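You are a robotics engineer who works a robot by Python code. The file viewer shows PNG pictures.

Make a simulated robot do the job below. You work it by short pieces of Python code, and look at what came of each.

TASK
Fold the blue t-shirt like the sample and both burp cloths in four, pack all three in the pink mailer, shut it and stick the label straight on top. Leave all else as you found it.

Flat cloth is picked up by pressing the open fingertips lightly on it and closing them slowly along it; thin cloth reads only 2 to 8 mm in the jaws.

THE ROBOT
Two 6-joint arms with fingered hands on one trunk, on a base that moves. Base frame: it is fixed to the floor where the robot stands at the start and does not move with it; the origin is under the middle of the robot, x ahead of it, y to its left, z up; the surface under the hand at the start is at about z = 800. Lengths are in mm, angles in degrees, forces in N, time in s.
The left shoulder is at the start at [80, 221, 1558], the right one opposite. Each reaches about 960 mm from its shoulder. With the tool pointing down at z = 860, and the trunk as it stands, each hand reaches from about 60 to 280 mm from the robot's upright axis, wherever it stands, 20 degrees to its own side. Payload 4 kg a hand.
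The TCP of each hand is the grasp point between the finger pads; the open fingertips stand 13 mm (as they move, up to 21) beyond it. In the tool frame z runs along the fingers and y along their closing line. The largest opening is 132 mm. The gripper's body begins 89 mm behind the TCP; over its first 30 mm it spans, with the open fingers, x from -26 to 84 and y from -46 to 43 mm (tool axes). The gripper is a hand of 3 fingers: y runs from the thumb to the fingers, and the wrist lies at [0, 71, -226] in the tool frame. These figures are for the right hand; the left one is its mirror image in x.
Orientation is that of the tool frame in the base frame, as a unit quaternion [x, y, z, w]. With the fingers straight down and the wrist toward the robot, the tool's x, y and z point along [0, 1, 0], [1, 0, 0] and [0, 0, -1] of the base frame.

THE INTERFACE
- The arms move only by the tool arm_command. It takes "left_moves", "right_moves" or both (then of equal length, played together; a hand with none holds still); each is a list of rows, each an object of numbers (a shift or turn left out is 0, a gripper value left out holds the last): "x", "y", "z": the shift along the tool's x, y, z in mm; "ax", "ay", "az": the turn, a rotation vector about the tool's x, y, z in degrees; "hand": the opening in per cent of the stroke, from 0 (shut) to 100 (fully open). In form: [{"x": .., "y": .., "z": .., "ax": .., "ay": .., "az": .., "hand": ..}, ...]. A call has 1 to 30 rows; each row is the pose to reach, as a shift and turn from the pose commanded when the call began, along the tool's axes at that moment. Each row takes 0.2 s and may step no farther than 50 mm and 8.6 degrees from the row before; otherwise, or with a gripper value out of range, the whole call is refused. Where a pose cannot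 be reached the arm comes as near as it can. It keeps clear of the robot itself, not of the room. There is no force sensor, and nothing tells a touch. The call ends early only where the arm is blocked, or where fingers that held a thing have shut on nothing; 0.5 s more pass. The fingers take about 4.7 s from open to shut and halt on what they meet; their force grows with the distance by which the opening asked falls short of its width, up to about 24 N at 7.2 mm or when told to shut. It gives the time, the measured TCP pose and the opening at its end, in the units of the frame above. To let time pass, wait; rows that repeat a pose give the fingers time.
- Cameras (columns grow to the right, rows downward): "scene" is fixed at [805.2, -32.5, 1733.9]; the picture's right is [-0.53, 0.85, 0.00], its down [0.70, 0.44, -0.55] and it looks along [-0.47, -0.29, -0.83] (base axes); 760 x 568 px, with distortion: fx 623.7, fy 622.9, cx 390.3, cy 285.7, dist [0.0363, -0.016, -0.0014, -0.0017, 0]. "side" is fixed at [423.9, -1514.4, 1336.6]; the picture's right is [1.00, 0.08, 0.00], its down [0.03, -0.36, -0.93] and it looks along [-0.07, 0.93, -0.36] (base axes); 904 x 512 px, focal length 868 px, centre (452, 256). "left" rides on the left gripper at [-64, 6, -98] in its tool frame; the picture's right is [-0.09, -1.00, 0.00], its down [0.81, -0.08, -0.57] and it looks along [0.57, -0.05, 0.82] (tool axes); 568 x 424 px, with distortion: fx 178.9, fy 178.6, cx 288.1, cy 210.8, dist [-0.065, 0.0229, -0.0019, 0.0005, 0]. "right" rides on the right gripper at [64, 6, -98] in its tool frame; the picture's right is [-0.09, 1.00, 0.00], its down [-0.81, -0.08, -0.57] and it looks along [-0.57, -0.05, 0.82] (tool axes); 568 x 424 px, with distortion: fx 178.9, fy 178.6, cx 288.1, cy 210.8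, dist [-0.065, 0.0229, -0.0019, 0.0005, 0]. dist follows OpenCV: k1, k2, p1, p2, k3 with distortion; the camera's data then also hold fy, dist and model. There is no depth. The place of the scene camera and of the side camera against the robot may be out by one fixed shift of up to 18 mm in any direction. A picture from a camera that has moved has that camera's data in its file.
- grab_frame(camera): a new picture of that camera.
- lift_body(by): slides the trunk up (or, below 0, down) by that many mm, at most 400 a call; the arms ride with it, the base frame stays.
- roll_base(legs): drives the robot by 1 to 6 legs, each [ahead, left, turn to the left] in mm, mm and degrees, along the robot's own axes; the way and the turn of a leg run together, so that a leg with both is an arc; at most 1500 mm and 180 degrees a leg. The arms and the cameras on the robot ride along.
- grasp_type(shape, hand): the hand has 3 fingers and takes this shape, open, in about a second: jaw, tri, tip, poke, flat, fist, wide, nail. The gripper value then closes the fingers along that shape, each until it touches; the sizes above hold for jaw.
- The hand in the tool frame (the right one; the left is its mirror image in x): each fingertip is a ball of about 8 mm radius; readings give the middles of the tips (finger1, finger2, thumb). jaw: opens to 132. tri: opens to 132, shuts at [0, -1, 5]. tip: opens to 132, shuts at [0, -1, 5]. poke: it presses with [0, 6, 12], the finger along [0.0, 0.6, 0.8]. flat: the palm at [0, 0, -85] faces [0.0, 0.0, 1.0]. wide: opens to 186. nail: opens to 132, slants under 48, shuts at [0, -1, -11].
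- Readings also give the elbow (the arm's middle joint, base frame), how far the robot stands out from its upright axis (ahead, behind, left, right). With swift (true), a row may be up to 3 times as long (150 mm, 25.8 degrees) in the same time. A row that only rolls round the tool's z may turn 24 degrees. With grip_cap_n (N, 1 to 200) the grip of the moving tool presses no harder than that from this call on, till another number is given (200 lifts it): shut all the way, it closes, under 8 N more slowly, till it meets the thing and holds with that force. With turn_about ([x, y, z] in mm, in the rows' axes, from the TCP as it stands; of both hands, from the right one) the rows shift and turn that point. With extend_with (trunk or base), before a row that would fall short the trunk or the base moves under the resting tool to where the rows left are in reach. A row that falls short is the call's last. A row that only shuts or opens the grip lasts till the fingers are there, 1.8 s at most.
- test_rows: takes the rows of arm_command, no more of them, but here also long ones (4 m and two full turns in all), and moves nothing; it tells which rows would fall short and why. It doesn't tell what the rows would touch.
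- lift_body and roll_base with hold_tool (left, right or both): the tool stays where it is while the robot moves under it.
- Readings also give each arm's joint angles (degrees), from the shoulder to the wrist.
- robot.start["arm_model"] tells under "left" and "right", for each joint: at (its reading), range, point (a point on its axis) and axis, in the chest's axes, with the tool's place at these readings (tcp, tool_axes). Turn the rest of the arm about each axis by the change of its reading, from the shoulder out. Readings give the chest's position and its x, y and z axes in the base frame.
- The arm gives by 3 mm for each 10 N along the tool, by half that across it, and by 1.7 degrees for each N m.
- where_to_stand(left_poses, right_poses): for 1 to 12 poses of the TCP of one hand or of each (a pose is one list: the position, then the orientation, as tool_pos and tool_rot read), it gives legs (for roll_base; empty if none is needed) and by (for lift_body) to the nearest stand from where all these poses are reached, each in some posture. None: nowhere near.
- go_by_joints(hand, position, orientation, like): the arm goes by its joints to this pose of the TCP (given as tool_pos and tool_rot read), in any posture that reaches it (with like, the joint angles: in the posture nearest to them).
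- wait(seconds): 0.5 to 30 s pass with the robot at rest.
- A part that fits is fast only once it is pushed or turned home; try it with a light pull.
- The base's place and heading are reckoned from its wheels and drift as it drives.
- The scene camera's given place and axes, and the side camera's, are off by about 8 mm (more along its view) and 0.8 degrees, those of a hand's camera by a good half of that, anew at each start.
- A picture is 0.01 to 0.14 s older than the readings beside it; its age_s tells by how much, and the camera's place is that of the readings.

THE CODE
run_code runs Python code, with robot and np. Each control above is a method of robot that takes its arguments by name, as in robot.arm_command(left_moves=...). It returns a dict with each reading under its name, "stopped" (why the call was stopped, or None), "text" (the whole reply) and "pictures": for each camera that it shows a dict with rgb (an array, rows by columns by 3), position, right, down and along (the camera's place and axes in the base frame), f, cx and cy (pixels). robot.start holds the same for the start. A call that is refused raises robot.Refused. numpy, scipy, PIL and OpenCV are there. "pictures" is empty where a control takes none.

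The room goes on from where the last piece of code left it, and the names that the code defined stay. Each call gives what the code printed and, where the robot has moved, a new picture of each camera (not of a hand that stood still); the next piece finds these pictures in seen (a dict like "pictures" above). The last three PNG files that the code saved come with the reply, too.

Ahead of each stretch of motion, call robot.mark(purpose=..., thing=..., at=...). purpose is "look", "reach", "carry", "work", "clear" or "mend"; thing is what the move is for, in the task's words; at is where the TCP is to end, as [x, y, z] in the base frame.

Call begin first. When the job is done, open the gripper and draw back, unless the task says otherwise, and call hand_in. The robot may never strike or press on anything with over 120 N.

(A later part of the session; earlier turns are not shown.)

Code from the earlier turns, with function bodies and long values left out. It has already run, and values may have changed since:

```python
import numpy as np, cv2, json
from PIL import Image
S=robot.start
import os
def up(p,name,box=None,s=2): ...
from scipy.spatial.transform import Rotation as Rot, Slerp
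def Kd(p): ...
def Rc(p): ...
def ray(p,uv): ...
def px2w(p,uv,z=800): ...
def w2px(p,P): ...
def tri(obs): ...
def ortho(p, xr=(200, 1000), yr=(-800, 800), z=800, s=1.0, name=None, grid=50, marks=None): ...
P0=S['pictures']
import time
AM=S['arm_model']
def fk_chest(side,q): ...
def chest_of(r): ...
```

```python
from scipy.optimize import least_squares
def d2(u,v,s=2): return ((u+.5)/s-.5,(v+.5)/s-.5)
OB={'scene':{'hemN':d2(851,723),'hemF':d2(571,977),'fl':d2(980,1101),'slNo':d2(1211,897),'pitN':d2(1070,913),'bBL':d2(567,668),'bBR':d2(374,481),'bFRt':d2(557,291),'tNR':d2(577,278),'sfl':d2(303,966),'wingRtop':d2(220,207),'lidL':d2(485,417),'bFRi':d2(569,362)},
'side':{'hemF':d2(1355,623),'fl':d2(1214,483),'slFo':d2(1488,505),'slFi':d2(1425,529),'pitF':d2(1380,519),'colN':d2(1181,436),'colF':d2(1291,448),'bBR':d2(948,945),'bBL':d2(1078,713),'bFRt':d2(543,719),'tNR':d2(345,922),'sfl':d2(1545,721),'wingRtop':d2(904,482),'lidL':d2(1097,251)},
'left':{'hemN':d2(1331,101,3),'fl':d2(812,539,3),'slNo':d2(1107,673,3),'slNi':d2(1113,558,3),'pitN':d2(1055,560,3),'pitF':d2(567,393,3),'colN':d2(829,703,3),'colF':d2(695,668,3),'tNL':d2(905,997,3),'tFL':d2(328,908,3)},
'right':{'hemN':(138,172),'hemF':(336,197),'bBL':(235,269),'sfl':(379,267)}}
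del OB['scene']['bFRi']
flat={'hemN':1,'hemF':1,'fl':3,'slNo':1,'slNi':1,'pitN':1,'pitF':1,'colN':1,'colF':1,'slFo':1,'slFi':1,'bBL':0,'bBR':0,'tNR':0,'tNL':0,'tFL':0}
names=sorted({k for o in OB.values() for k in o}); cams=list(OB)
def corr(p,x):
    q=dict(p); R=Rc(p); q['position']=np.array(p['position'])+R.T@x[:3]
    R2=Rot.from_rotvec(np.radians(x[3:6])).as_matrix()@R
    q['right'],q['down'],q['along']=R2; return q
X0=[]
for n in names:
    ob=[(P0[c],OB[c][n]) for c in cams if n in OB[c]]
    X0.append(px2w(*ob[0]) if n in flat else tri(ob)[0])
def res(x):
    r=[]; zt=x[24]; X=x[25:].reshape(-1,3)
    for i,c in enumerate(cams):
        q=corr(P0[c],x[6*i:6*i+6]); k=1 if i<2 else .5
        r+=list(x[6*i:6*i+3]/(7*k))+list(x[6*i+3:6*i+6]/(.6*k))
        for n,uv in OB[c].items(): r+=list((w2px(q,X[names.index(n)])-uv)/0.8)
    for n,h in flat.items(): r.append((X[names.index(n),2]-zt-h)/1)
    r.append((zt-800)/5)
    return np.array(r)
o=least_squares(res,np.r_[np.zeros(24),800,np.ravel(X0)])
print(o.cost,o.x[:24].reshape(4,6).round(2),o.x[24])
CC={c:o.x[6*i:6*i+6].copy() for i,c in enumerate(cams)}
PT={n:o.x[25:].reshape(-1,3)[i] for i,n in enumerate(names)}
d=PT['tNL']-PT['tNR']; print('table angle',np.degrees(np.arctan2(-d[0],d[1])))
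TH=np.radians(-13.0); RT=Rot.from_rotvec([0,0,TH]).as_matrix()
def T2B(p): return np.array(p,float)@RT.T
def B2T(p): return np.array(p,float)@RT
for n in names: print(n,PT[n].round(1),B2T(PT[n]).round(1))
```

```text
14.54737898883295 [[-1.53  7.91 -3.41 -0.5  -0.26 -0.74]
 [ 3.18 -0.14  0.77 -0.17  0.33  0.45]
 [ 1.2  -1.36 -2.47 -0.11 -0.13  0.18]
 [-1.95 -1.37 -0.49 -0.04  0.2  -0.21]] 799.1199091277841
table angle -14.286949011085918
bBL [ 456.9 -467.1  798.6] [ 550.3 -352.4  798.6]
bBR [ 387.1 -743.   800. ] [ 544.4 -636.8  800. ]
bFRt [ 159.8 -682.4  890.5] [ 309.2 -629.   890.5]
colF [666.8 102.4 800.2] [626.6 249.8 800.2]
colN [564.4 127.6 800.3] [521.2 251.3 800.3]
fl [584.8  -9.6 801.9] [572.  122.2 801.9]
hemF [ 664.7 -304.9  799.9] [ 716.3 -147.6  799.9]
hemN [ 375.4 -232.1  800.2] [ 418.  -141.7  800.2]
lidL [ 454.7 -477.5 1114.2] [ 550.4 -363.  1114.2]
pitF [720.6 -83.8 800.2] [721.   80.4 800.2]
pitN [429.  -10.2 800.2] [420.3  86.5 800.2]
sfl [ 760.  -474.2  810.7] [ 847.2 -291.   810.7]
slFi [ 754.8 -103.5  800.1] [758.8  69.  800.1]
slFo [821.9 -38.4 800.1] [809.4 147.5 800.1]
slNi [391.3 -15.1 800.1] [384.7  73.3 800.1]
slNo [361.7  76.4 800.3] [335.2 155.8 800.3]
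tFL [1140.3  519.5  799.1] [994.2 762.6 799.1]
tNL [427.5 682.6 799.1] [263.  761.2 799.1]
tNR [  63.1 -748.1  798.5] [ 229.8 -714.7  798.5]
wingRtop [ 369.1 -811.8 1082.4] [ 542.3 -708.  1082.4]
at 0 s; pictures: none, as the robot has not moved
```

```python
TH=np.radians(-14.1); RT=Rot.from_rotvec([0,0,TH]).as_matrix()
for n in ['hemN','hemF','colN','colF','slFo','slFi','slNo','pitF','pitN','fl','bBL','bBR','bFRt','tNR','tNL','tFL']: print(n,B2T(PT[n]).round(0),end='; ')
def C_(n,p): return corr(p,CC[n])
def pics(d): return {n:C_(n,p) for n,p in d.items()}
Q0=pics(P0)
cc=px2w(Q0['scene'],[d2(335,114),d2(498,241),d2(248,389),d2(90,238)]); print('\nneighbour cloth',np.linalg.norm(cc-np.roll(cc,1,0),axis=1))
R0=np.array([[0,1,0],[1,0,0],[0,0,-1.]])
def ori(yaw=0,tilt=0,lean=0):
    """table frame. yaw: about z from fingers-ahead; tilt: fingers swing toward tool y; lean: fingers swing toward tool x"""
    return Rot.from_euler('z',yaw,degrees=True).as_matrix()@R0@Rot.from_euler('XY',[-tilt,lean],degrees=True).as_matrix()
JI=[0,1,3,4,5,6]
def ik(side,p,R,q0,chest,it=60):
    c,C=chest; pt=C.T@(p-c); Rt=C.T@R; q=np.array(q0,float); rg=np.array(AM[side]['range'])
    for _ in range(it):
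        pp,RR,pts,ax=fk_chest(side,q)
        e=np.r_[pt-pp,300*Rot.from_matrix(Rt@RR.T).as_rotvec()]
        if np.linalg.norm(e)<.3: break
        J=np.array([np.r_[np.cross(ax[i],pp-pts[i]),300*ax[i]] for i in JI]).T
        dq=np.degrees(J.T@np.linalg.solve(J@J.T+100*np.eye(6),e)); m=np.abs(dq).max()
        q[JI]+=dq*min(1,20/m); q=np.clip(q,rg[:,0]-1,rg[:,1]+1); q[2]=0
    return q,np.linalg.norm(e)
def chest_at(u,v,z,hd=0):  # table frame, hd relative to table
    C=RT@Rot.from_euler('z',hd,degrees=True).as_matrix(); return T2B([u,v,z])+C@[5,0,0],C
def chk(side,poses,chest,q=None,pr=True):
    q=np.array(q if q is not None else ST[side+'_joint angles']); out=[]
    for p,R in poses:
        q,e=ik(side,T2B(p),RT@R,q,chest); out.append((q.copy(),e))
        if pr: print(side,np.round(p),q[JI].round(0),'ERR %.0f'%e if e>1 else '')
    return out
ST=S
for dz in (0,-100,-200):
    ch=(np.array([5.5,-1.4,1558+dz]),np.eye(3)); print(dz)
    for s,v in(('left',218),('right',-116)):
        chk(s,[([648,v,818],ori()),([720,v,1130],ori(0,45)),([400,v-60,820],ori(0,45)),([710 if s=='left' else 630,v-60,818],ori())],ch)
```

```text
hemN [ 421. -134.  800.]; hemF [ 719. -134.  800.]; colN [516. 261. 800.]; colF [622. 262. 800.]; slFo [806. 163. 800.]; slFi [757.  84. 800.]; slNo [332. 162. 800.]; pitF [719.  94. 800.]; pitN [419.  95. 800.]; fl [570. 133. 802.]; bBL [ 557. -342.  799.]; bBR [ 556. -626.  800.]; bFRt [ 321. -623.  890.]; tNR [ 243. -710.  798.]; tNL [248. 766. 799.]; tFL [979. 782. 799.]; 
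neighbour cloth [311.09735985 310.82880617 309.80156563 311.17186642]
0
left [648 218 818] [-15.  53.   1.   1. -91.   1.] ERR 137
left [ 720  218 1130] [-16.  91.   1.  -0. 116.   1.] ERR 1006
left [400 158 820] [-13.  64.   4. -63. 116. -64.] ERR 976
left [710 158 818] [ -20.   54.    4. -165.   97. -173.] ERR 209
right [ 648 -116  818] [  6.  48.   1.   5. -88.   6.] ERR 62
right [ 720 -116 1130] [  5.  89.   2.  -2. 116.   7.] ERR 987
right [ 400 -176  820] [  14.   20.   79. -125.  116. -108.] ERR 646
right [ 630 -176  818] [  12.   43.   10. -165.   93. -173.] ERR 101
-100
left [648 218 818] [-15.  58.   1.   1. -98.   1.] ERR 84
left [ 720  218 1130] [-16.  87.  21.  -0. 110.   1.] ERR 980
left [400 158 820] [ -30.  -16.  104. -165.   83. -164.] ERR 104
left [710 158 818] [ -20.   46.   31. -165.  109. -171.] ERR 143
right [ 648 -116  818] [   6.   49.   12.    5. -101.    7.] ERR 2
right [ 720 -116 1130] [   5.   27.  105.   -1. -116.    9.] ERR 75
right [ 400 -176  820] [  7. -33. 113.  -1. -76.   7.] 
right [ 630 -176  818] [  12.   36.   37.    1. -113.    2.] 
-200
left [648 218 818] [ -15.   65.    1.    1. -105.    1.] ERR 41
left [ 720  218 1130] [-16.  92.  21.  -0. 110.   1.] ERR 934
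left [400 158 820] [ -30.  -16.  121. -165.  100. -165.] ERR 108
left [710 158 818] [ -20.   64.    8. -165.  107. -173.] ERR 112
right [ 648 -116  818] [   7.   36.   56.    7. -116.   10.] ERR 105
right [ 720 -116 1130] [   5.   37.  112.   -1. -116.    8.] ERR 190
right [ 400 -176  820] [  7. -35. 131.  -1. -91.   7.] 
right [ 630 -176  818] [  12.   31.   65.    2. -116.    3.] ERR 137
at 0 s; pictures: none, as the robot has not moved
```

```python
WO=np.array([0,71,-226.])
L1=np.hypot(265.5,267.6); L2=np.hypot(323.1,118.4)
A1=np.degrees(np.arctan2(-267.6,265.5))-38.79   # upper arm elevation = A1+q2
A2=np.degrees(np.arctan2(-118.4,323.1))-38.79-37.21
A5=np.degrees(np.arctan2(-.2384,.9712))-38.79-37.21
def rz(a): return Rot.from_euler('z',a,degrees=True).as_matrix()
def ry(a): return Rot.from_euler('y',a,degrees=True).as_matrix()
def rx(a): return Rot.from_euler('x',a,degrees=True).as_matrix()
# right arm: R = rz(-q1) ry(-(A5+q2+q4)) rx(q5) ry(-q6) rx(q7) Rw ; left is the mirror image
Rw=(ry(-(A5+76))@ry(115.89)).T@np.array(AM['right']['tool_axes']).T
MY=np.diag([1,-1,1.]); MX=np.diag([-1,1,1.])
LIM=np.array([[-107,107],[-66,124],[2,147],[-164,164],[-116,116],[-172,172.]])
def aik(side,p,R,stand):
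    """table frame; stand=(u,v,zchest,heading rel. table). returns list of 6-joint solutions, with margin"""
    C=rz(stand[3]); pl=C.T@(np.array(p,float)-np.array(stand[:3])); Rl=C.T@R
    if side=='left': pl=MY@pl; Rl=MY@Rl@MX
    w=pl+Rl@WO-np.array([81,-220.8,0])
    q1=-np.degrees(np.arctan2(w[1],w[0])); r=np.hypot(w[0],w[1]); D=np.hypot(r,w[2])
    if D>L1+L2-1.5: return [],L1+L2-D
    el=np.degrees(np.arctan2(w[2],r)); a=np.degrees(np.arccos(np.clip((L1**2+D*D-L2**2)/(2*L1*D),-1,1))); b=np.degrees(np.arccos(np.clip((L2**2+D*D-L1**2)/(2*L2*D),-1,1)))
    q2=el-a-A1; q4=el+b-A2-q2
    M=(rz(-q1)@ry(-(A5+q2+q4))).T@Rl@Rw.T
    e=Rot.from_matrix(M).as_euler('XYX',degrees=True); wr=lambda x:(x+180)%360-180
    s=[np.array([q1,q2,q4,e[0],-e[1],e[2]]),np.array([q1,q2,q4,wr(e[0]+180),e[1],wr(e[2]+180)])]
    return s,L1+L2-D
def marg(q): return min((q-LIM[:,0]).min(),(LIM[:,1]-q).min())
st0=(0,0,1558,14.1)
for s in('left','right'):
    print(aik(s,B2T(S[s+'_tool_pos']),RT.T@Rot.from_quat(S[s+'_tool_rot']).as_matrix(),st0),S[s+'_joint angles'])
def ymap(side,p,stand,tilt=0,lean=0):
    o=''
    for yaw in range(-180,180,15):
        s,m=aik(side,p,ori(yaw,tilt,lean),stand)
        o+='.' if not s else ('B' if marg(s[0])>2 and marg(s[1])>2 else 'a' if marg(s[0])>2 else 'b' if marg(s[1])>2 else 'x')
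        if yaw%90==75:o+=' '
    return o
print('yaw -180   -90    0      90')
for stand in [(0,0,1458,14.1),(0,0,1358,14.1),(80,50,1458,0),(80,50,1358,0)]:
    print(stand)
    for p in [(648,218,818),(720,218,1130),(400,218,820),(490,218,818),(350,218,1130)]:
        print(p,ymap('left',p,stand),'|',ymap('right',(p[0],-116,p[2]),stand))
```

```text
([array([ -29.35651307,   47.55059847,   31.63520134,   20.34515637,
       -114.3013247 ,   31.90536397]), array([ -29.35651307,   47.55059847,   31.63520134, -159.65484363,
        114.3013247 , -148.09463603])], np.float64(10.420526810667297)) [-29.4, 46.0, 0.0, 35.3, 20.6, -115.8, 32.7]
([array([ 8.72613901e-02,  4.01718858e+01,  3.39577353e+01, -1.35068797e-02,
       -1.14502587e+02, -1.08993908e-01]), array([8.72613901e-02, 4.01718858e+01, 3.39577353e+01, 1.79986493e+02,
       1.14502587e+02, 1.79891006e+02])], np.float64(13.038967473072603)) [0.0, 38.8, 0.0, 37.2, 0.0, -115.9, 0.0]
yaw -180   -90    0      90
(0, 0, 1458, 14.1)
(648, 218, 818) xBBB.. ...... ...... ...BBa  | axBBBB BBBBBa ..aBBB BBBBBB 
(720, 218, 1130) xaBBBB B..... ...... BBBBBa  | xxaBBB Bxxxxx xxxxxx xxBBBa 
(400, 218, 820) xaBBBB BBxxxx xxxxBB BBBBBa  | BxaBBB BBBxxx xxxxxx BBBBBB 
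(490, 218, 818) xaBBBB BBBBxx xxxBBB BBBBBa  | axaBBB BBBxxx xxxxxB BBBBBB 
(350, 218, 1130) xxxxxx xxxxxx xxxxxx xxxxxx  | xxxxxx xxxxxx xxxxxx xxxxxx 
(0, 0, 1358, 14.1)
(648, 218, 818) xaBBBB BB.... .....B BBBBBa  | axaBBB BBBxxx xxxxxB BBBBBB 
(720, 218, 1130) xaBBBB BB.... .....B BBBBBa  | xxaBBx xxxxxx xxxxxx xxxBBa 
(400, 218, 820) xaBBBB Bxxxxx xxxxxx BBBBBa  | axaBBB BBxxxx xxxxxx xBBBBB 
(490, 218, 818) xaBBBB Bxxxxx xxxxxB BBBBBa  | axaBBB BBxxxx xxxxxx xBBBBB 
(350, 218, 1130) xxxxxx xxxxxx xxxxxx xxxxxx  | xxxxxx xxxxxx xxxxxx xxxxxx 
(80, 50, 1458, 0)
(648, 218, 818) xBBBBB BBBBax xxBBBB BBBBBa  | xaBBBB BBBBBx xxaBBB BBBBBB 
(720, 218, 1130) xaBBBx xxxxxx xxxxxx xBBBax  | xxaBBB xxxxxx xxxxxx xxBBBa 
(400, 218, 820) aBBBBB Bxxxxx xxxxBB BBBBBx  | axBBBB BBBxxx xxxxxx BBBBBB 
(490, 218, 818) aBBBBB BBxxxx xxxxBB BBBBBx  | axBBBB BBBxxx xxxxxB BBBBBB 
(350, 218, 1130) xxxxxx xxxxxx xxxxxx xxxxxx  | xxxxxx xxxxxx xxxxxx xxxxxx 
(80, 50, 1358, 0)
(648, 218, 818) xaBBBB Bxxxxx xxxxxB BBBBBa  | xaBBBB BBxxxx xxxxxx BBBBBa 
(720, 218, 1130) xaBBxx xxxxxx xxxxxx xxxBBx  | xxBBxx xxxxxx xxxxxx xxxBBa 
(400, 218, 820) aBBBBB xxxxxx xxxxxB BBBBax  | axaBBB BBxxxx xxxxxx xBBBBB 
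(490, 218, 818) aBBBBB xxxxxx xxxxxx BBBBax  | axaBBB BBxxxx xxxxxx xBBBBB 
(350, 218, 1130) xxxxxx xxxxxx xxxxxx xxxxxx  | xxxxxx xxxxxx xxxxxx xxxxxx
at 0 s; pictures: none, as the robot has not moved
```

```python
SIDES=('left','right')
def meas(s,r=None):
    r=r or ST; return B2T(r[s+'_tool_pos']), RT.T@Rot.from_quat(r[s+'_tool_rot']).as_matrix()
CMD={s:list(meas(s))+[100.] for s in SIDES}
for s in SIDES: CMD[s][1]=ori(14.1)
def stand(r=None):
    r=r or ST; x,y,h=r['robot x, y, heading']; p=B2T([x,y,0]); return (p[0],p[1],r['chest position'][2],h-np.degrees(TH))
def W(yaw,fw=0,lf=0):
    """yaw, then fingers swung forward (+u) by fw and to the left (+v) by lf"""
    rv=np.array([lf,-fw,0.]); return Rot.from_rotvec(rv,degrees=True).as_matrix()@ori(yaw)
def pc(mm): return float(np.clip(mm/1.32,0,100))
def ang(A,B): return np.degrees(np.linalg.norm(Rot.from_matrix(A.T@B).as_rotvec()))
from scipy.interpolate import PchipInterpolator
def path(keys,step=30,astep=8,smooth=True,ease=True,n=None):
    """keys: {side:[(pos,R|None,hand|None),...]} equal counts; returns {side:[(pos,R,hand)]} rows"""
    K={}
    for s,ks in keys.items():
        L=[tuple(CMD[s])]
        for k in ks:
            k=tuple(k)+(None,)*(3-len(k))
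            L.append((np.array(k[0],float) if k[0] is not None else L[-1][0], k[1] if k[1] is not None else L[-1][1], k[2] if k[2] is not None else L[-1][2]))
        K[s]=L
    m=len(next(iter(K.values())))
    dur=[max(max(np.linalg.norm(L[i+1][0]-L[i][0])/step, ang(L[i][1],L[i+1][1])/astep, 1e-3) for L in K.values()) for i in range(m-1)]
    t=np.r_[0,np.cumsum(dur)]
    N=n or int(np.ceil(t[-1]+(1.0 if ease and t[-1]>2 else 0)))
    while True:
        w=np.ones(N)
        if ease and N>3: w[0]=w[-1]=.5
        tt=np.minimum(np.cumsum(w)/w.sum()*t[-1],t[-1]); out={}; ok=True
        for s,L in K.items():
            Pn=np.array([k[0] for k in L])
            P=PchipInterpolator(t,Pn)(tt) if smooth and m>2 else np.array([np.interp(tt,t,Pn[:,j]) for j in range(3)]).T
            Rs=Slerp(t,Rot.from_matrix([k[1] for k in L]))(tt).as_matrix(); H=np.interp(tt,t,[k[2] for k in L])
            out[s]=list(zip(P,Rs,H)); pv=L[0]
            for r in out[s]:
                if np.linalg.norm(r[0]-pv[0])>49.5 or ang(r[1],pv[1])>8.5: ok=False
                pv=r
        if ok: return out
        N+=1
def rows_of(s,seq):
    p0,R0_,_=CMD[s]; o=[]
    for p,R,h in seq:
        d=R0_.T@(p-p0); a=Rot.from_matrix(R0_.T@R).as_rotvec(degrees=True)
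        o.append(dict(x=float(d[0]),y=float(d[1]),z=float(d[2]),ax=float(a[0]),ay=float(a[1]),az=float(a[2]),hand=float(np.clip(h,0,100))))
    return o
def jcheck(pa,st=None,q0=None,pr=True,every=0):
    st=st or stand(); ret={}
    for s,seq in pa.items():
        q=np.array(ST[s+'_joint angles'])[JI] if not q0 else q0[s]; wm=1e9; wr=1e9; wj=0; wi=-1
        for i,(p,R,h) in enumerate(seq):
            so,m=aik(s,p,R,st); wr=min(wr,m)
            if not so: continue
            qn=min(so,key=lambda x:np.abs((x-q+180)%360-180).sum()); 
            if i or not q0: wj=max(wj,np.abs(qn-q).max())
            q=qn
            if marg(q)<wm: wm=marg(q); wi=i
            if every and i%every==0: print('  ',s,i,p.round(0),q.round(0))
        if pr: print(s,len(seq),'rows; reach margin %.0f joint margin %.0f (row %d) max jump %.0f end'%(wr,wm,wi,wj),q.round(0))
        ret[s]=q
    return ret
def test(pa):
    r=robot.test_rows(**{s+'_moves':rows_of(s,q[:30]) for s,q in pa.items()}); print(r['text'][:600])
LAST={}
def rep(r):
    global ST
    ST={**ST,**{k:v for k,v in r.items() if k!='pictures'}}
    for n,p in (r.get('pictures') or {}).items(): LAST[n]=C_(n,p)
def show():
    print('t',ST['time'],'stopped',ST['stopped'],'stand',np.round(stand(),1))
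    for s in SIDES:
        p,R=meas(s); print(s,p.round(1),'err',(p-CMD[s][0]).round(1),'%.1fdeg'%ang(R,CMD[s][1]),'w',ST[s+'_gripper_width'],ST[s+'_fingertips'],np.array(ST[s+'_joint angles'])[JI].round(0))
def run(pa,quiet=False,**kw):
    N=len(next(iter(pa.values()))); k=int(np.ceil(N/30)); b=np.linspace(0,N,k+1).round().astype(int)
    for i,j in zip(b[:-1],b[1:]):
        r=robot.arm_command(**{s+'_moves':rows_of(s,q[i:j]) for s,q in pa.items()},**kw); rep(r)
        for s,q in pa.items(): CMD[s]=[np.array(q[j-1][0]),q[j-1][1],q[j-1][2]]
        if r['stopped']:
            print('STOPPED',r['text'][:700]); 
            for s in pa: CMD[s][:2]=meas(s)
            show(); return False
    if not quiet: show()
    return True
def mark(purpose,thing,at): robot.mark(purpose=purpose,thing=thing,at=[float(round(x)) for x in T2B(at)])
def grab(*ns):
    for n in ns:
        r=robot.grab_frame(camera=n); LAST[n]=C_(n,r['pictures'][n])
    return [LAST[n] for n in ns]
DZ=170
pa=path({'left':[([600,130,1015],W(70),80),([650,216,1030],W(160),pc(48))],'right':[([640,-85,965],W(-60),80),([650,-116,1030],W(-153),pc(48))]},step=40,astep=8.3)
q=jcheck(pa); test(pa)
st=stand(); st=(st[0],st[1],st[2]-DZ,st[3])
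sv={s:list(CMD[s]) for s in SIDES}
for s in SIDES: CMD[s]=[pa[s][-1][0]-[0,0,DZ],pa[s][-1][1],30]
pb=path({s:[([650,v,818],W(y)),([660,v,950],W(y,10)),([700,v,1135],W(y,20)),([520,v,960],W(y,20)),([335,v,822],W(y,20))] for s,v,y in(('left',216,160),('right',-116,-153))})
jcheck(pb,st,q,every=4)
CMD=sv
```

```text
left 22 rows; reach margin 14 joint margin 1 (row 0) max jump 8 end [-13.  28.  69.  15. -61. 156.]
right 22 rows; reach margin 14 joint margin 1 (row 1) max jump 9 end [  8.  12.  93.  14. -68. 158.]
every row is in reach
left fingertips at the last pose, as now bent (base frame): [[626.0, 104.0, 1026.0], [613.0, 84.0, 1026.0], [743.0, 11.0, 1027.0]]
right fingertips at the last pose, as now bent (base frame): [[531.0, -298.0, 1027.0], [525.0, -275.0, 1027.0], [673.0, -253.0, 1028.0]]
   left 0 [650. 216. 839.] [-13.  28.  66.  16. -57. 155.]
   left 4 [655. 216. 898.] [-13.  25.  79.  15. -60. 156.]
   left 8 [ 676.  216. 1039.] [-13.  31.  93.  14. -72. 160.]
   left 12 [ 700.  216. 1135.] [-13.  38.  96.  14. -76. 161.]
   left 16 [ 641.  216. 1075.] [-13.  25. 107.  14. -74. 160.]
   left 20 [534. 216. 972.] [-13.   2. 119.  15. -64. 157.]
   left 24 [443. 216. 898.] [-13. -15. 123.  18. -52. 152.]
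   left 28 [347. 216. 830.] [-12. -31. 123.  25. -36. 143.]
left 30 rows; reach margin 67 joint margin 11 (row 11) max jump 6 end [-12. -33. 122.  26. -34. 141.]
   right 0 [ 650. -116.  839.] [  8.  12.  90.  15. -65. 157.]
   right 4 [ 655. -116.  898.] [  8.  10. 101.  14. -67. 158.]
   right 8 [ 676. -116. 1039.] [  8.  18. 114.  12. -80. 161.]
   right 12 [ 700. -116. 1135.] [  8.  27. 118.  12. -87. 161.]
   right 16 [ 641. -116. 1075.] [  7.  13. 126.  11. -82. 161.]
   right 20 [ 534. -116.  972.] [  4. -12. 134.   9. -64. 160.]
   right 24 [ 443. -116.  898.] [ -1. -32. 134.   6. -45. 163.]
   right 28 [ 347. -116.  830.] [ -17.  -46.  129.  -21.  -26. -166.]
right 30 rows; reach margin 150 joint margin -6 (row 27) max jump 344 end [ -21.  -48.  128.  -31.  -26. -155.]
at 0 s; pictures: scene, side
```

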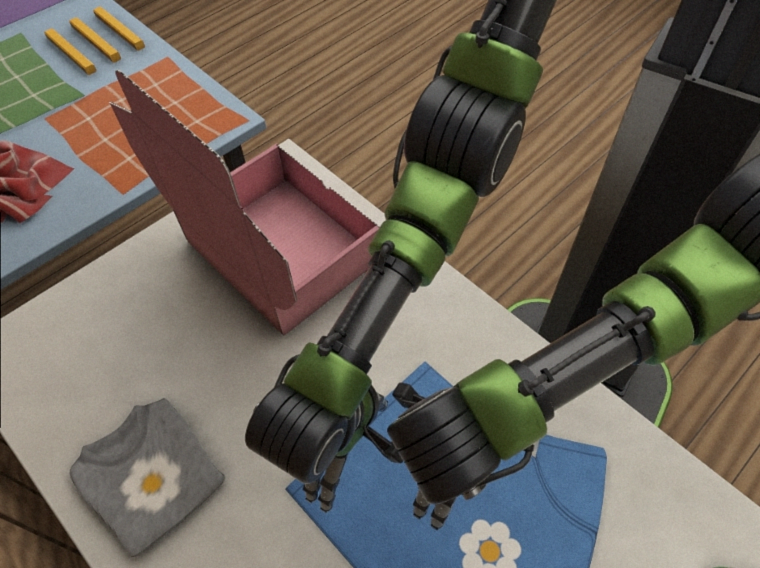

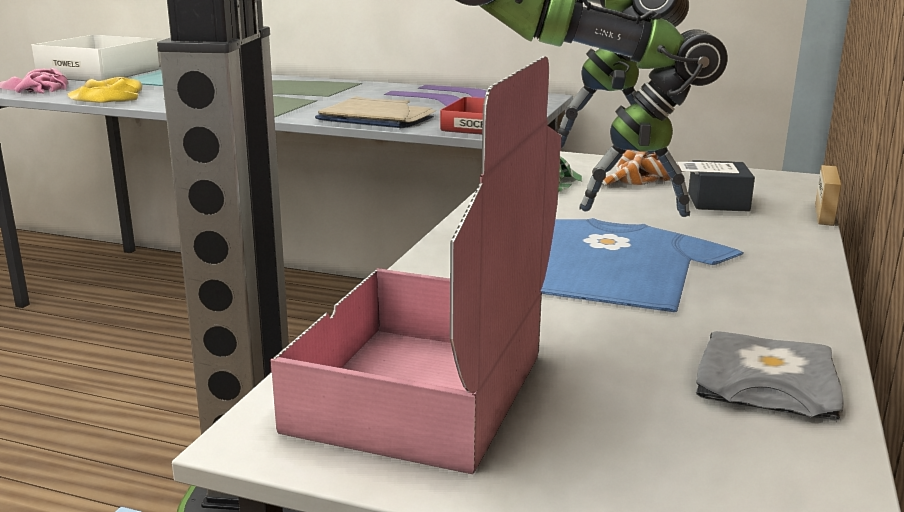

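```python
pa=path({'left':[([600,130,1015],W(70),75),([650,216,1030],W(160),pc(48))],'right':[([640,-85,965],W(-60),75),([650,-114,1030],W(-155),pc(48))]},step=40,astep=8.3)
mark('reach','blue t-shirt',[650,216,860])
t0=time.time(); run(pa); print(time.time()-t0)
HI={n:LAST[n] for n in LAST}; print(list(HI))
def lift(dz,**kw):
    r=robot.lift_body(by=dz,**kw); rep(r)
    for s in SIDES:
        if kw.get('hold_tool') not in(s,'both'): CMD[s][0]=CMD[s][0]+[0,0,dz]
    show()
lift(-170)
def top(p,ur=(250,950),vr=(-350,650),z=800,s=1.3,name=None,grid=50,marks=None,poly=None):
    q=dict(p); q['position']=B2T(p['position'])
    for k in('right','down','along'): q[k]=B2T(p[k])
    return ortho(q,ur,vr,z,s,name,grid,marks)
top(HI['left'],name='a.png',vr=(-200,800))
```

```text
t 5.9 stopped None stand [1.0000e+00 2.0000e-01 1.5583e+03 1.3900e+01]
left [ 647.3  217.1 1030.9] err [-2.7  1.1  0.9] 0.2deg w 48.7 [[-12.4, 32.2, 4.6], [12.1, 31.3, 5.7], [0.0, -32.6, 4.0]] [-13.  28.  70.  15. -61. 156.]
right [ 647.7 -114.  1031.9] err [-2.3  0.   1.9] 0.2deg w 48.4 [[12.6, 32.9, 4.6], [-12.3, 32.2, 4.7], [-0.2, -32.6, 3.5]] [  8.  12.  95.  13. -68. 161.]
6.248792409896851
[]
t 8.5 stopped None stand [1.0000e+00 2.0000e-01 1.3883e+03 1.3900e+01]
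left [646.7 216.8 862.1] err [-3.3  0.8  2.1] 0.2deg w 48.7 [[-12.4, 32.2, 4.6], [12.1, 31.3, 5.7], [0.0, -32.6, 4.0]] [-13.  28.  71.  15. -61. 156.]
right [ 647.8 -113.2  862.3] err [-2.2  0.8  2.3] 0.2deg w 48.4 [[12.6, 32.9, 4.6], [-12.3, 32.2, 4.7], [-0.2, -32.6, 3.5]] [  8.  12.  95.  12. -68. 161.]
Traceback (most recent call last):
  File "code8", line 16, in <module>
    top(HI['left'],name='a.png',vr=(-200,800))
        ~~^^^^^^^^
KeyError: 'left'
at 9 s; pictures: scene, right, left, side
```

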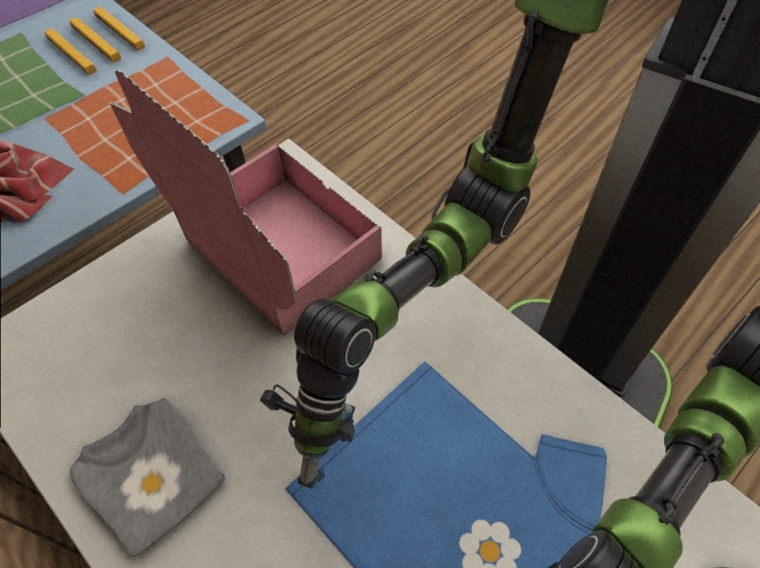

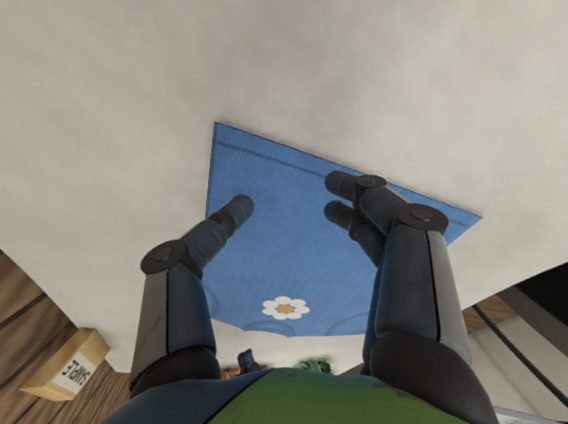

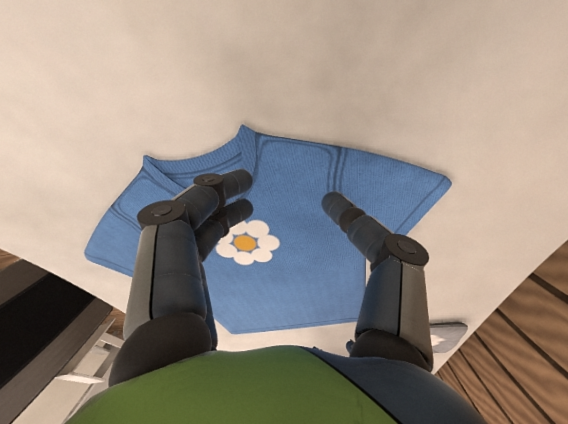

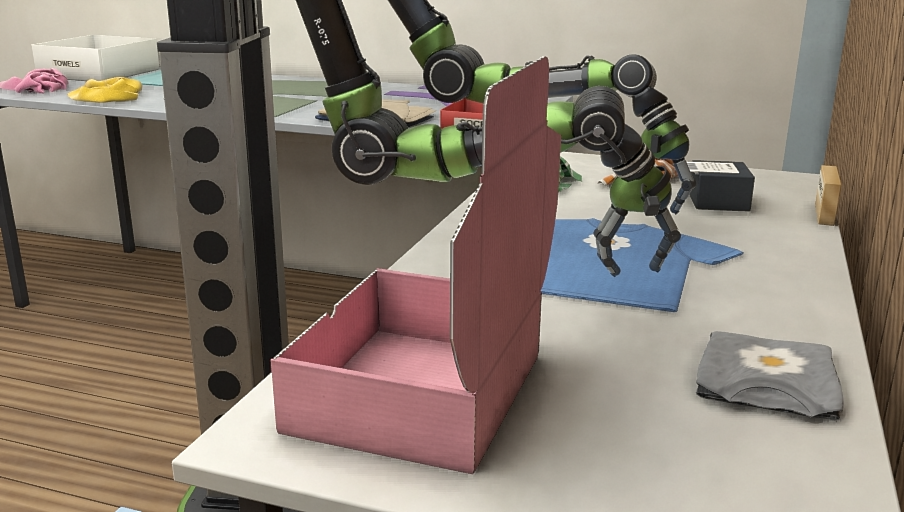

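```python
def sync(*ss):
    for s in (ss or SIDES): CMD[s][0]=meas(s)[0]
sync()
V=pics(seen)
def tips(s,pose=None):
    p,R=pose or meas(s); return [p+R@np.array(t) for t in ST[s+'_fingertips']]
mk=tips('left')+tips('right')
top(V['left'],ur=(450,850),vr=(50,320),s=2.5,name='a.png',marks=mk)
top(V['right'],ur=(380,780),vr=(-180,90),s=2.5,name='b.png',marks=mk)
def TT(obs): 
    X,e=tri(obs); return B2T(X).round(1),e
print(TT([(V['right'],(215,122)),(Q0['right'],(336,197)),(Q0['scene'],OB['scene']['hemF']),(Q0['side'],OB['side']['hemF'])]))
print(TT([(V['right'],(482,217)),(Q0['right'],(138,172)),(Q0['left'],OB['left']['hemN'])]))
print(TT([(V['left'],(245,243)),(V['right'],(285,309)),(Q0['left'],OB['left']['fl']),(Q0['scene'],OB['scene']['fl'])]))
for s in SIDES: print(w2px(V[s],T2B(tips(s))).round(1))
```

```text
(array([ 719.4, -133.5,  800. ]), [1.6, 0.9, 0.8, 0.4])
(array([ 420.1, -134.5,  800.1]), [1.2, 0.3, 0.9])
(array([569.2, 134.8, 800.3]), [2.4, 2.5, 1.4, 1.5])
[[239.1 184.7]
 [242.7 214.3]
 [333.4 208.9]]
[[341.9 182.8]
 [338.3 214.5]
 [244.2 208.8]]
at 9 s; pictures: a.png, b.png
```

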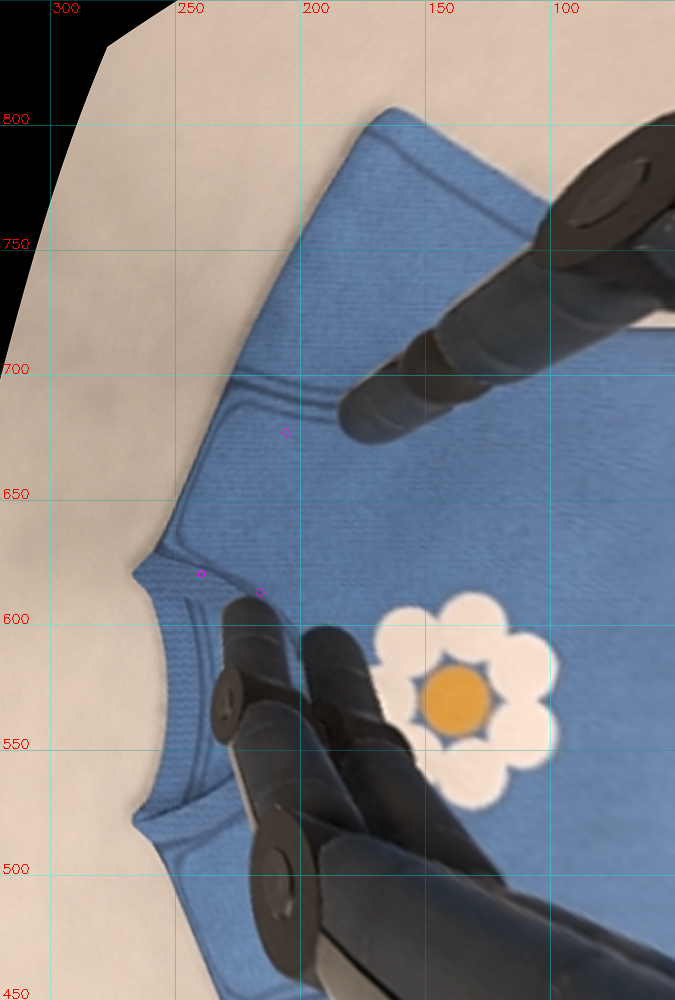

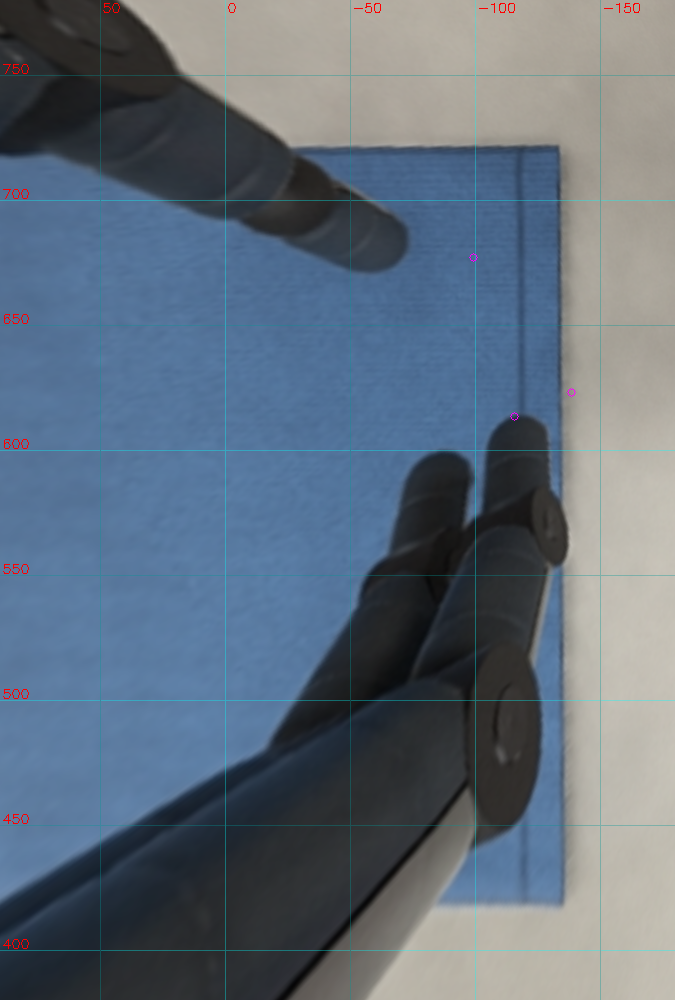

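```python
mark('reach','blue t-shirt',[649,218,813])
run(path({'left':[([649,218,817],W(160))],'right':[([649,-105,817],W(-160))]},step=20))
run(path({'left':[([649,218,812.5],)],'right':[([649,-105,812.5],)]}))
```

```text
t 10.4 stopped None stand [1.0000e+00 2.0000e-01 1.3884e+03 1.3900e+01]
left [649.5 218.2 816.5] err [ 0.5  0.2 -0.5] 0.2deg w 48.7 [[-12.4, 32.2, 4.6], [12.1, 31.3, 5.7], [0.0, -32.6, 4.0]] [-13.  29.  62.  17. -54. 154.]
right [ 648.7 -105.7  816.5] err [-0.3 -0.7 -0.5] 0.3deg w 48.0 [[12.5, 32.0, 5.2], [-12.3, 32.2, 4.7], [-0.2, -32.6, 3.5]] [  6.  11.  88.   9. -60. 166.]
t 11.1 stopped None stand [9.0000e-01 2.0000e-01 1.3886e+03 1.3900e+01]
left [650.4 218.1 815.8] err [1.4 0.1 3.3] 0.1deg w 48.7 [[-11.7, 33.2, 4.9], [12.1, 31.3, 5.7], [0.0, -32.6, 4.0]] [-13.  29.  60.  17. -53. 153.]
right [ 648.7 -105.6  815.5] err [-0.3 -0.6  3. ] 0.3deg w 48.4 [[12.5, 32.0, 5.2], [-12.3, 32.2, 4.7], [-0.2, -32.6, 3.5]] [  6.  12.  87.   9. -60. 166.]
at 11 s; pictures: scene, right, left, side
```

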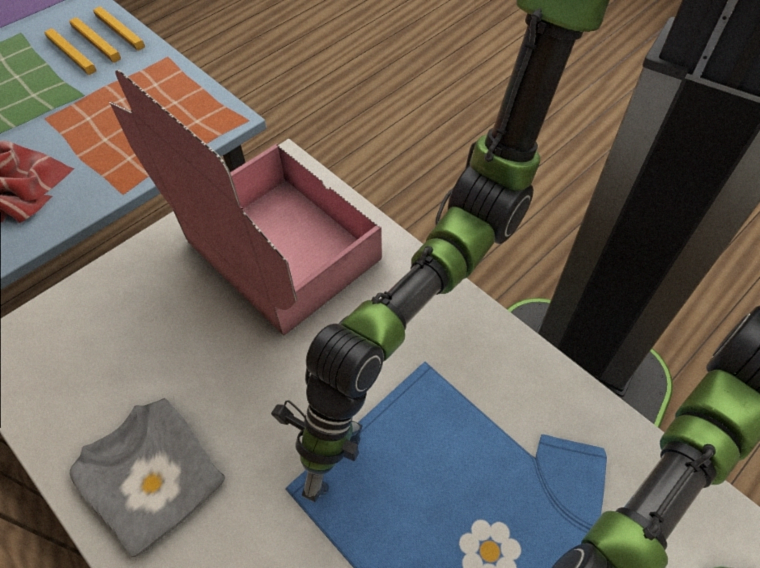

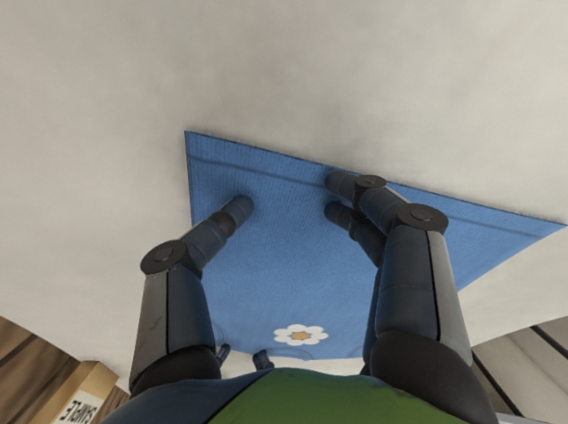

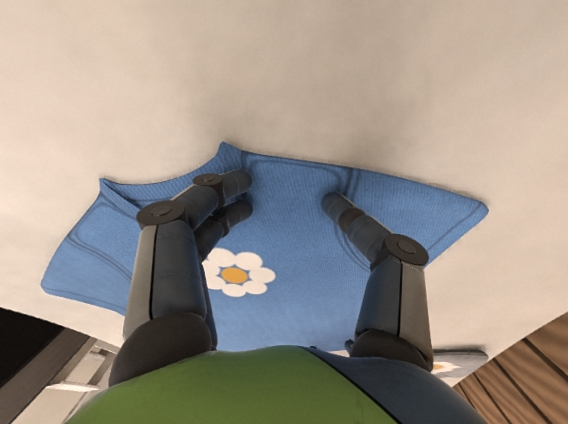

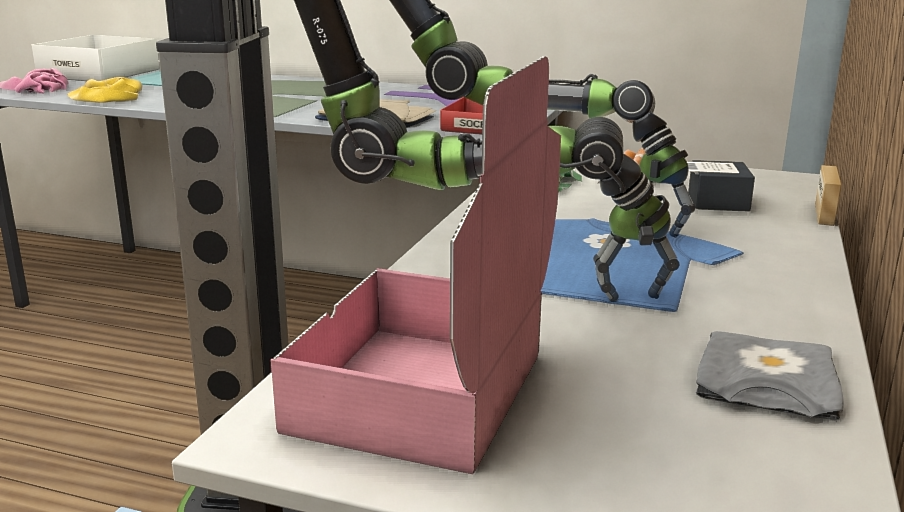

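```python
def close(ss=SIDES,to=0,rate=4.5,dz=0,**kw):
    n=int(np.ceil(max(abs(CMD[s][2]-to) for s in ss)*1.32/rate))
    pa={s:[(CMD[s][0]+np.array([0,0,dz*(i+1)/n]),CMD[s][1],CMD[s][2]+(to-CMD[s][2])*(i+1)/n) for i in range(n)] for s in ss}
    return run(pa,**kw)
close(dz=0.5)
l,r,sd=grab('left','right','side')
up(l,'a.png',box=(170,110,410,290),s=4); up(r,'b.png',box=(170,110,410,290),s=4); up(sd,'c.png',box=(550,200,750,330),s=5)
```

```text
t 16.0 stopped None stand [1.0000e+00 2.0000e-01 1.3884e+03 1.3900e+01]
left [650.  218.  813.3] err [1.  0.  0.3] 0.2deg w 10.8 [[-11.9, 7.9, 3.4], [11.6, 7.0, 2.5], [-0.1, -6.0, -0.6]] [-13.  29.  60.  17. -53. 153.]
right [ 648.9 -105.   813.4] err [-0.1  0.   0.4] 0.2deg w 10.8 [[12.2, 8.0, 3.4], [-11.9, 8.0, 2.5], [0.9, -7.3, 1.3]] [  6.  11.  87.   9. -59. 166.]
at 16 s; pictures: scene, right, left, side, a.png, b.png, c.png
```

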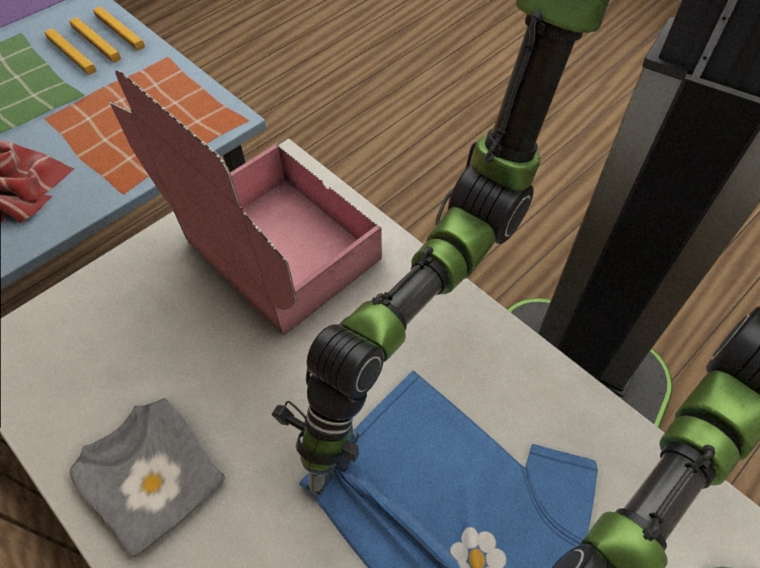

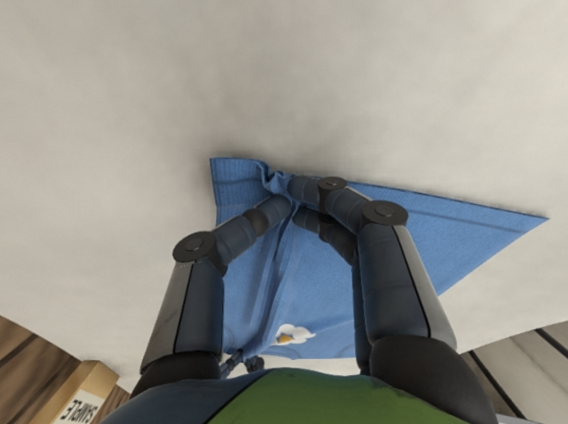

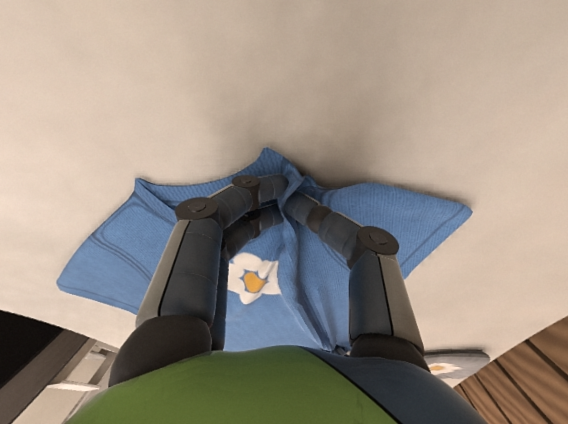

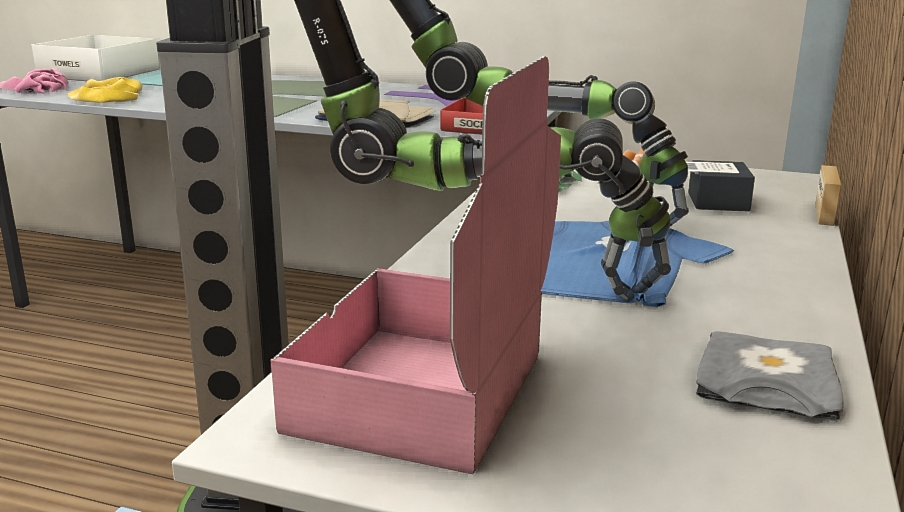

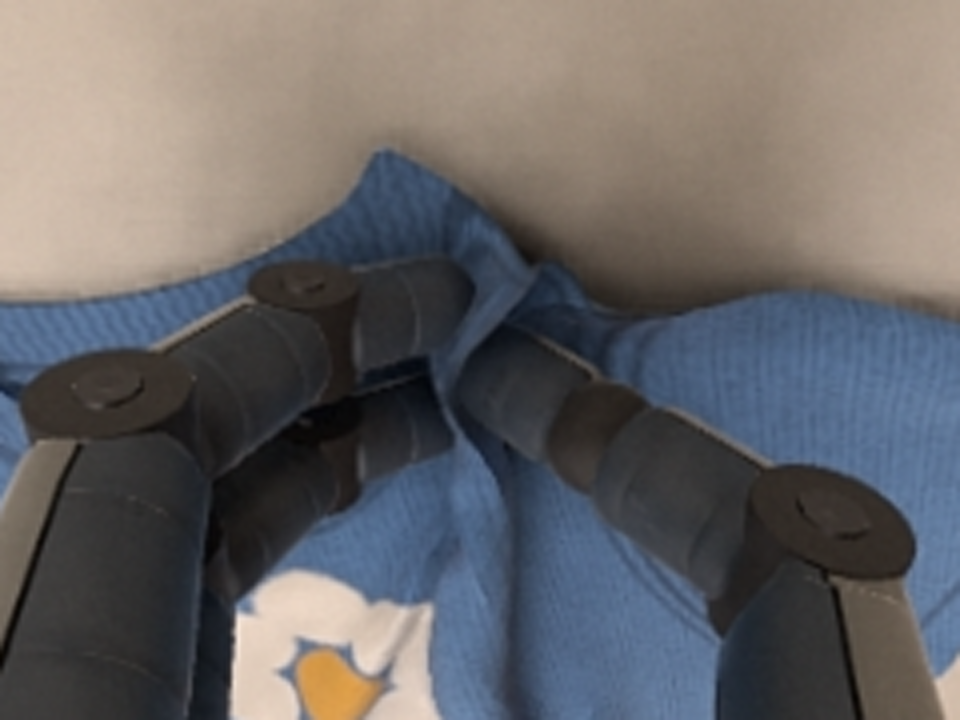

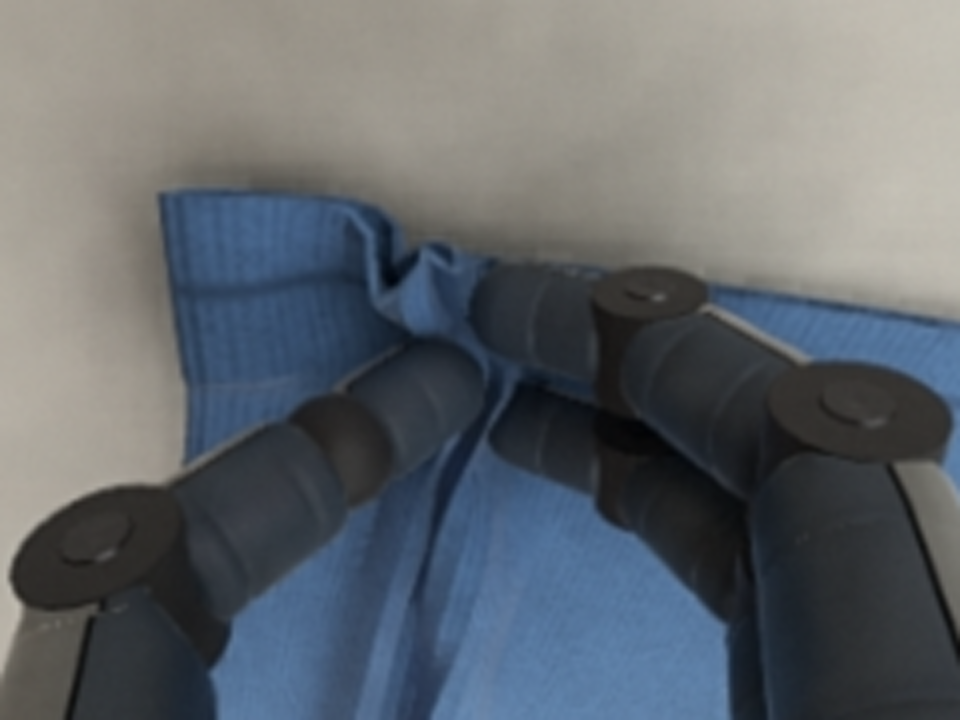

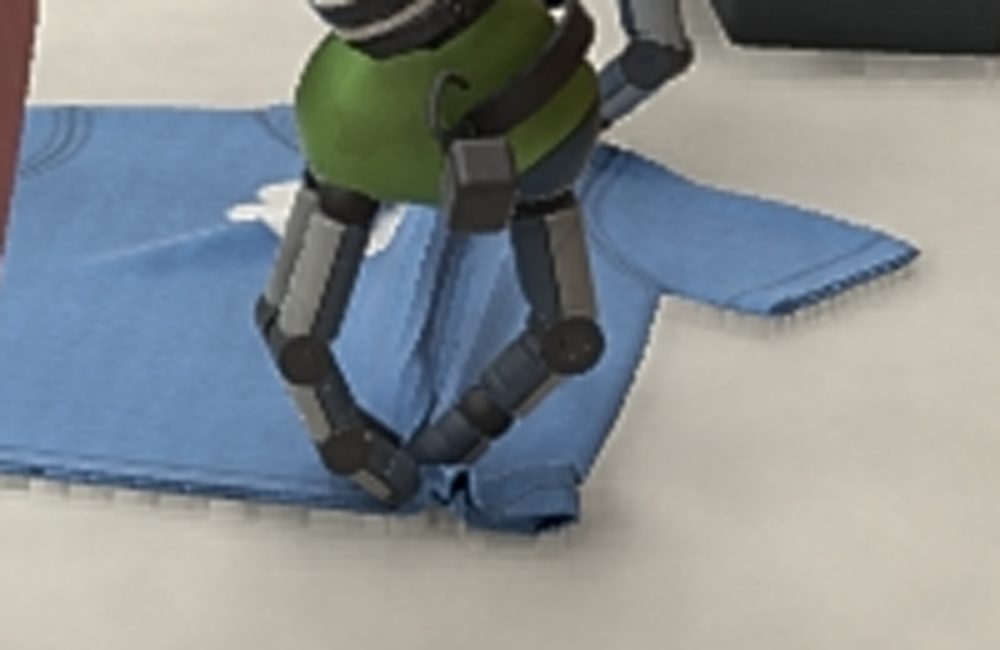

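```python
mark('work','blue t-shirt',[710,218,1135])
run(path({'left':[([652,218,910],W(160,5))],'right':[([652,-105,910],W(-158,5))]},step=22))
l,r,sd=grab('left','right','side')
up(r,'b.png',box=(170,110,410,290),s=4); up(sd,'c.png',box=(550,190,750,320),s=5)
```

```text
t 17.8 stopped None stand [1.0000e+00 2.0000e-01 1.3883e+03 1.3900e+01]
left [653.6 218.3 908.7] err [ 1.6  0.3 -1.3] 0.3deg w 10.5 [[-11.9, 7.9, 3.4], [11.6, 7.0, 2.5], [-0.1, -6.0, -0.6]] [-13.  27.  80.  15. -64. 157.]
right [ 652.2 -105.5  908.2] err [ 0.2 -0.5 -1.8] 0.3deg w 9.6 [[12.2, 8.0, 3.4], [-11.9, 8.0, 2.5], [0.9, -7.3, 1.3]] [  6.  11. 102.   9. -70. 166.]
at 18 s; pictures: scene, right, left, side, b.png, c.png
```

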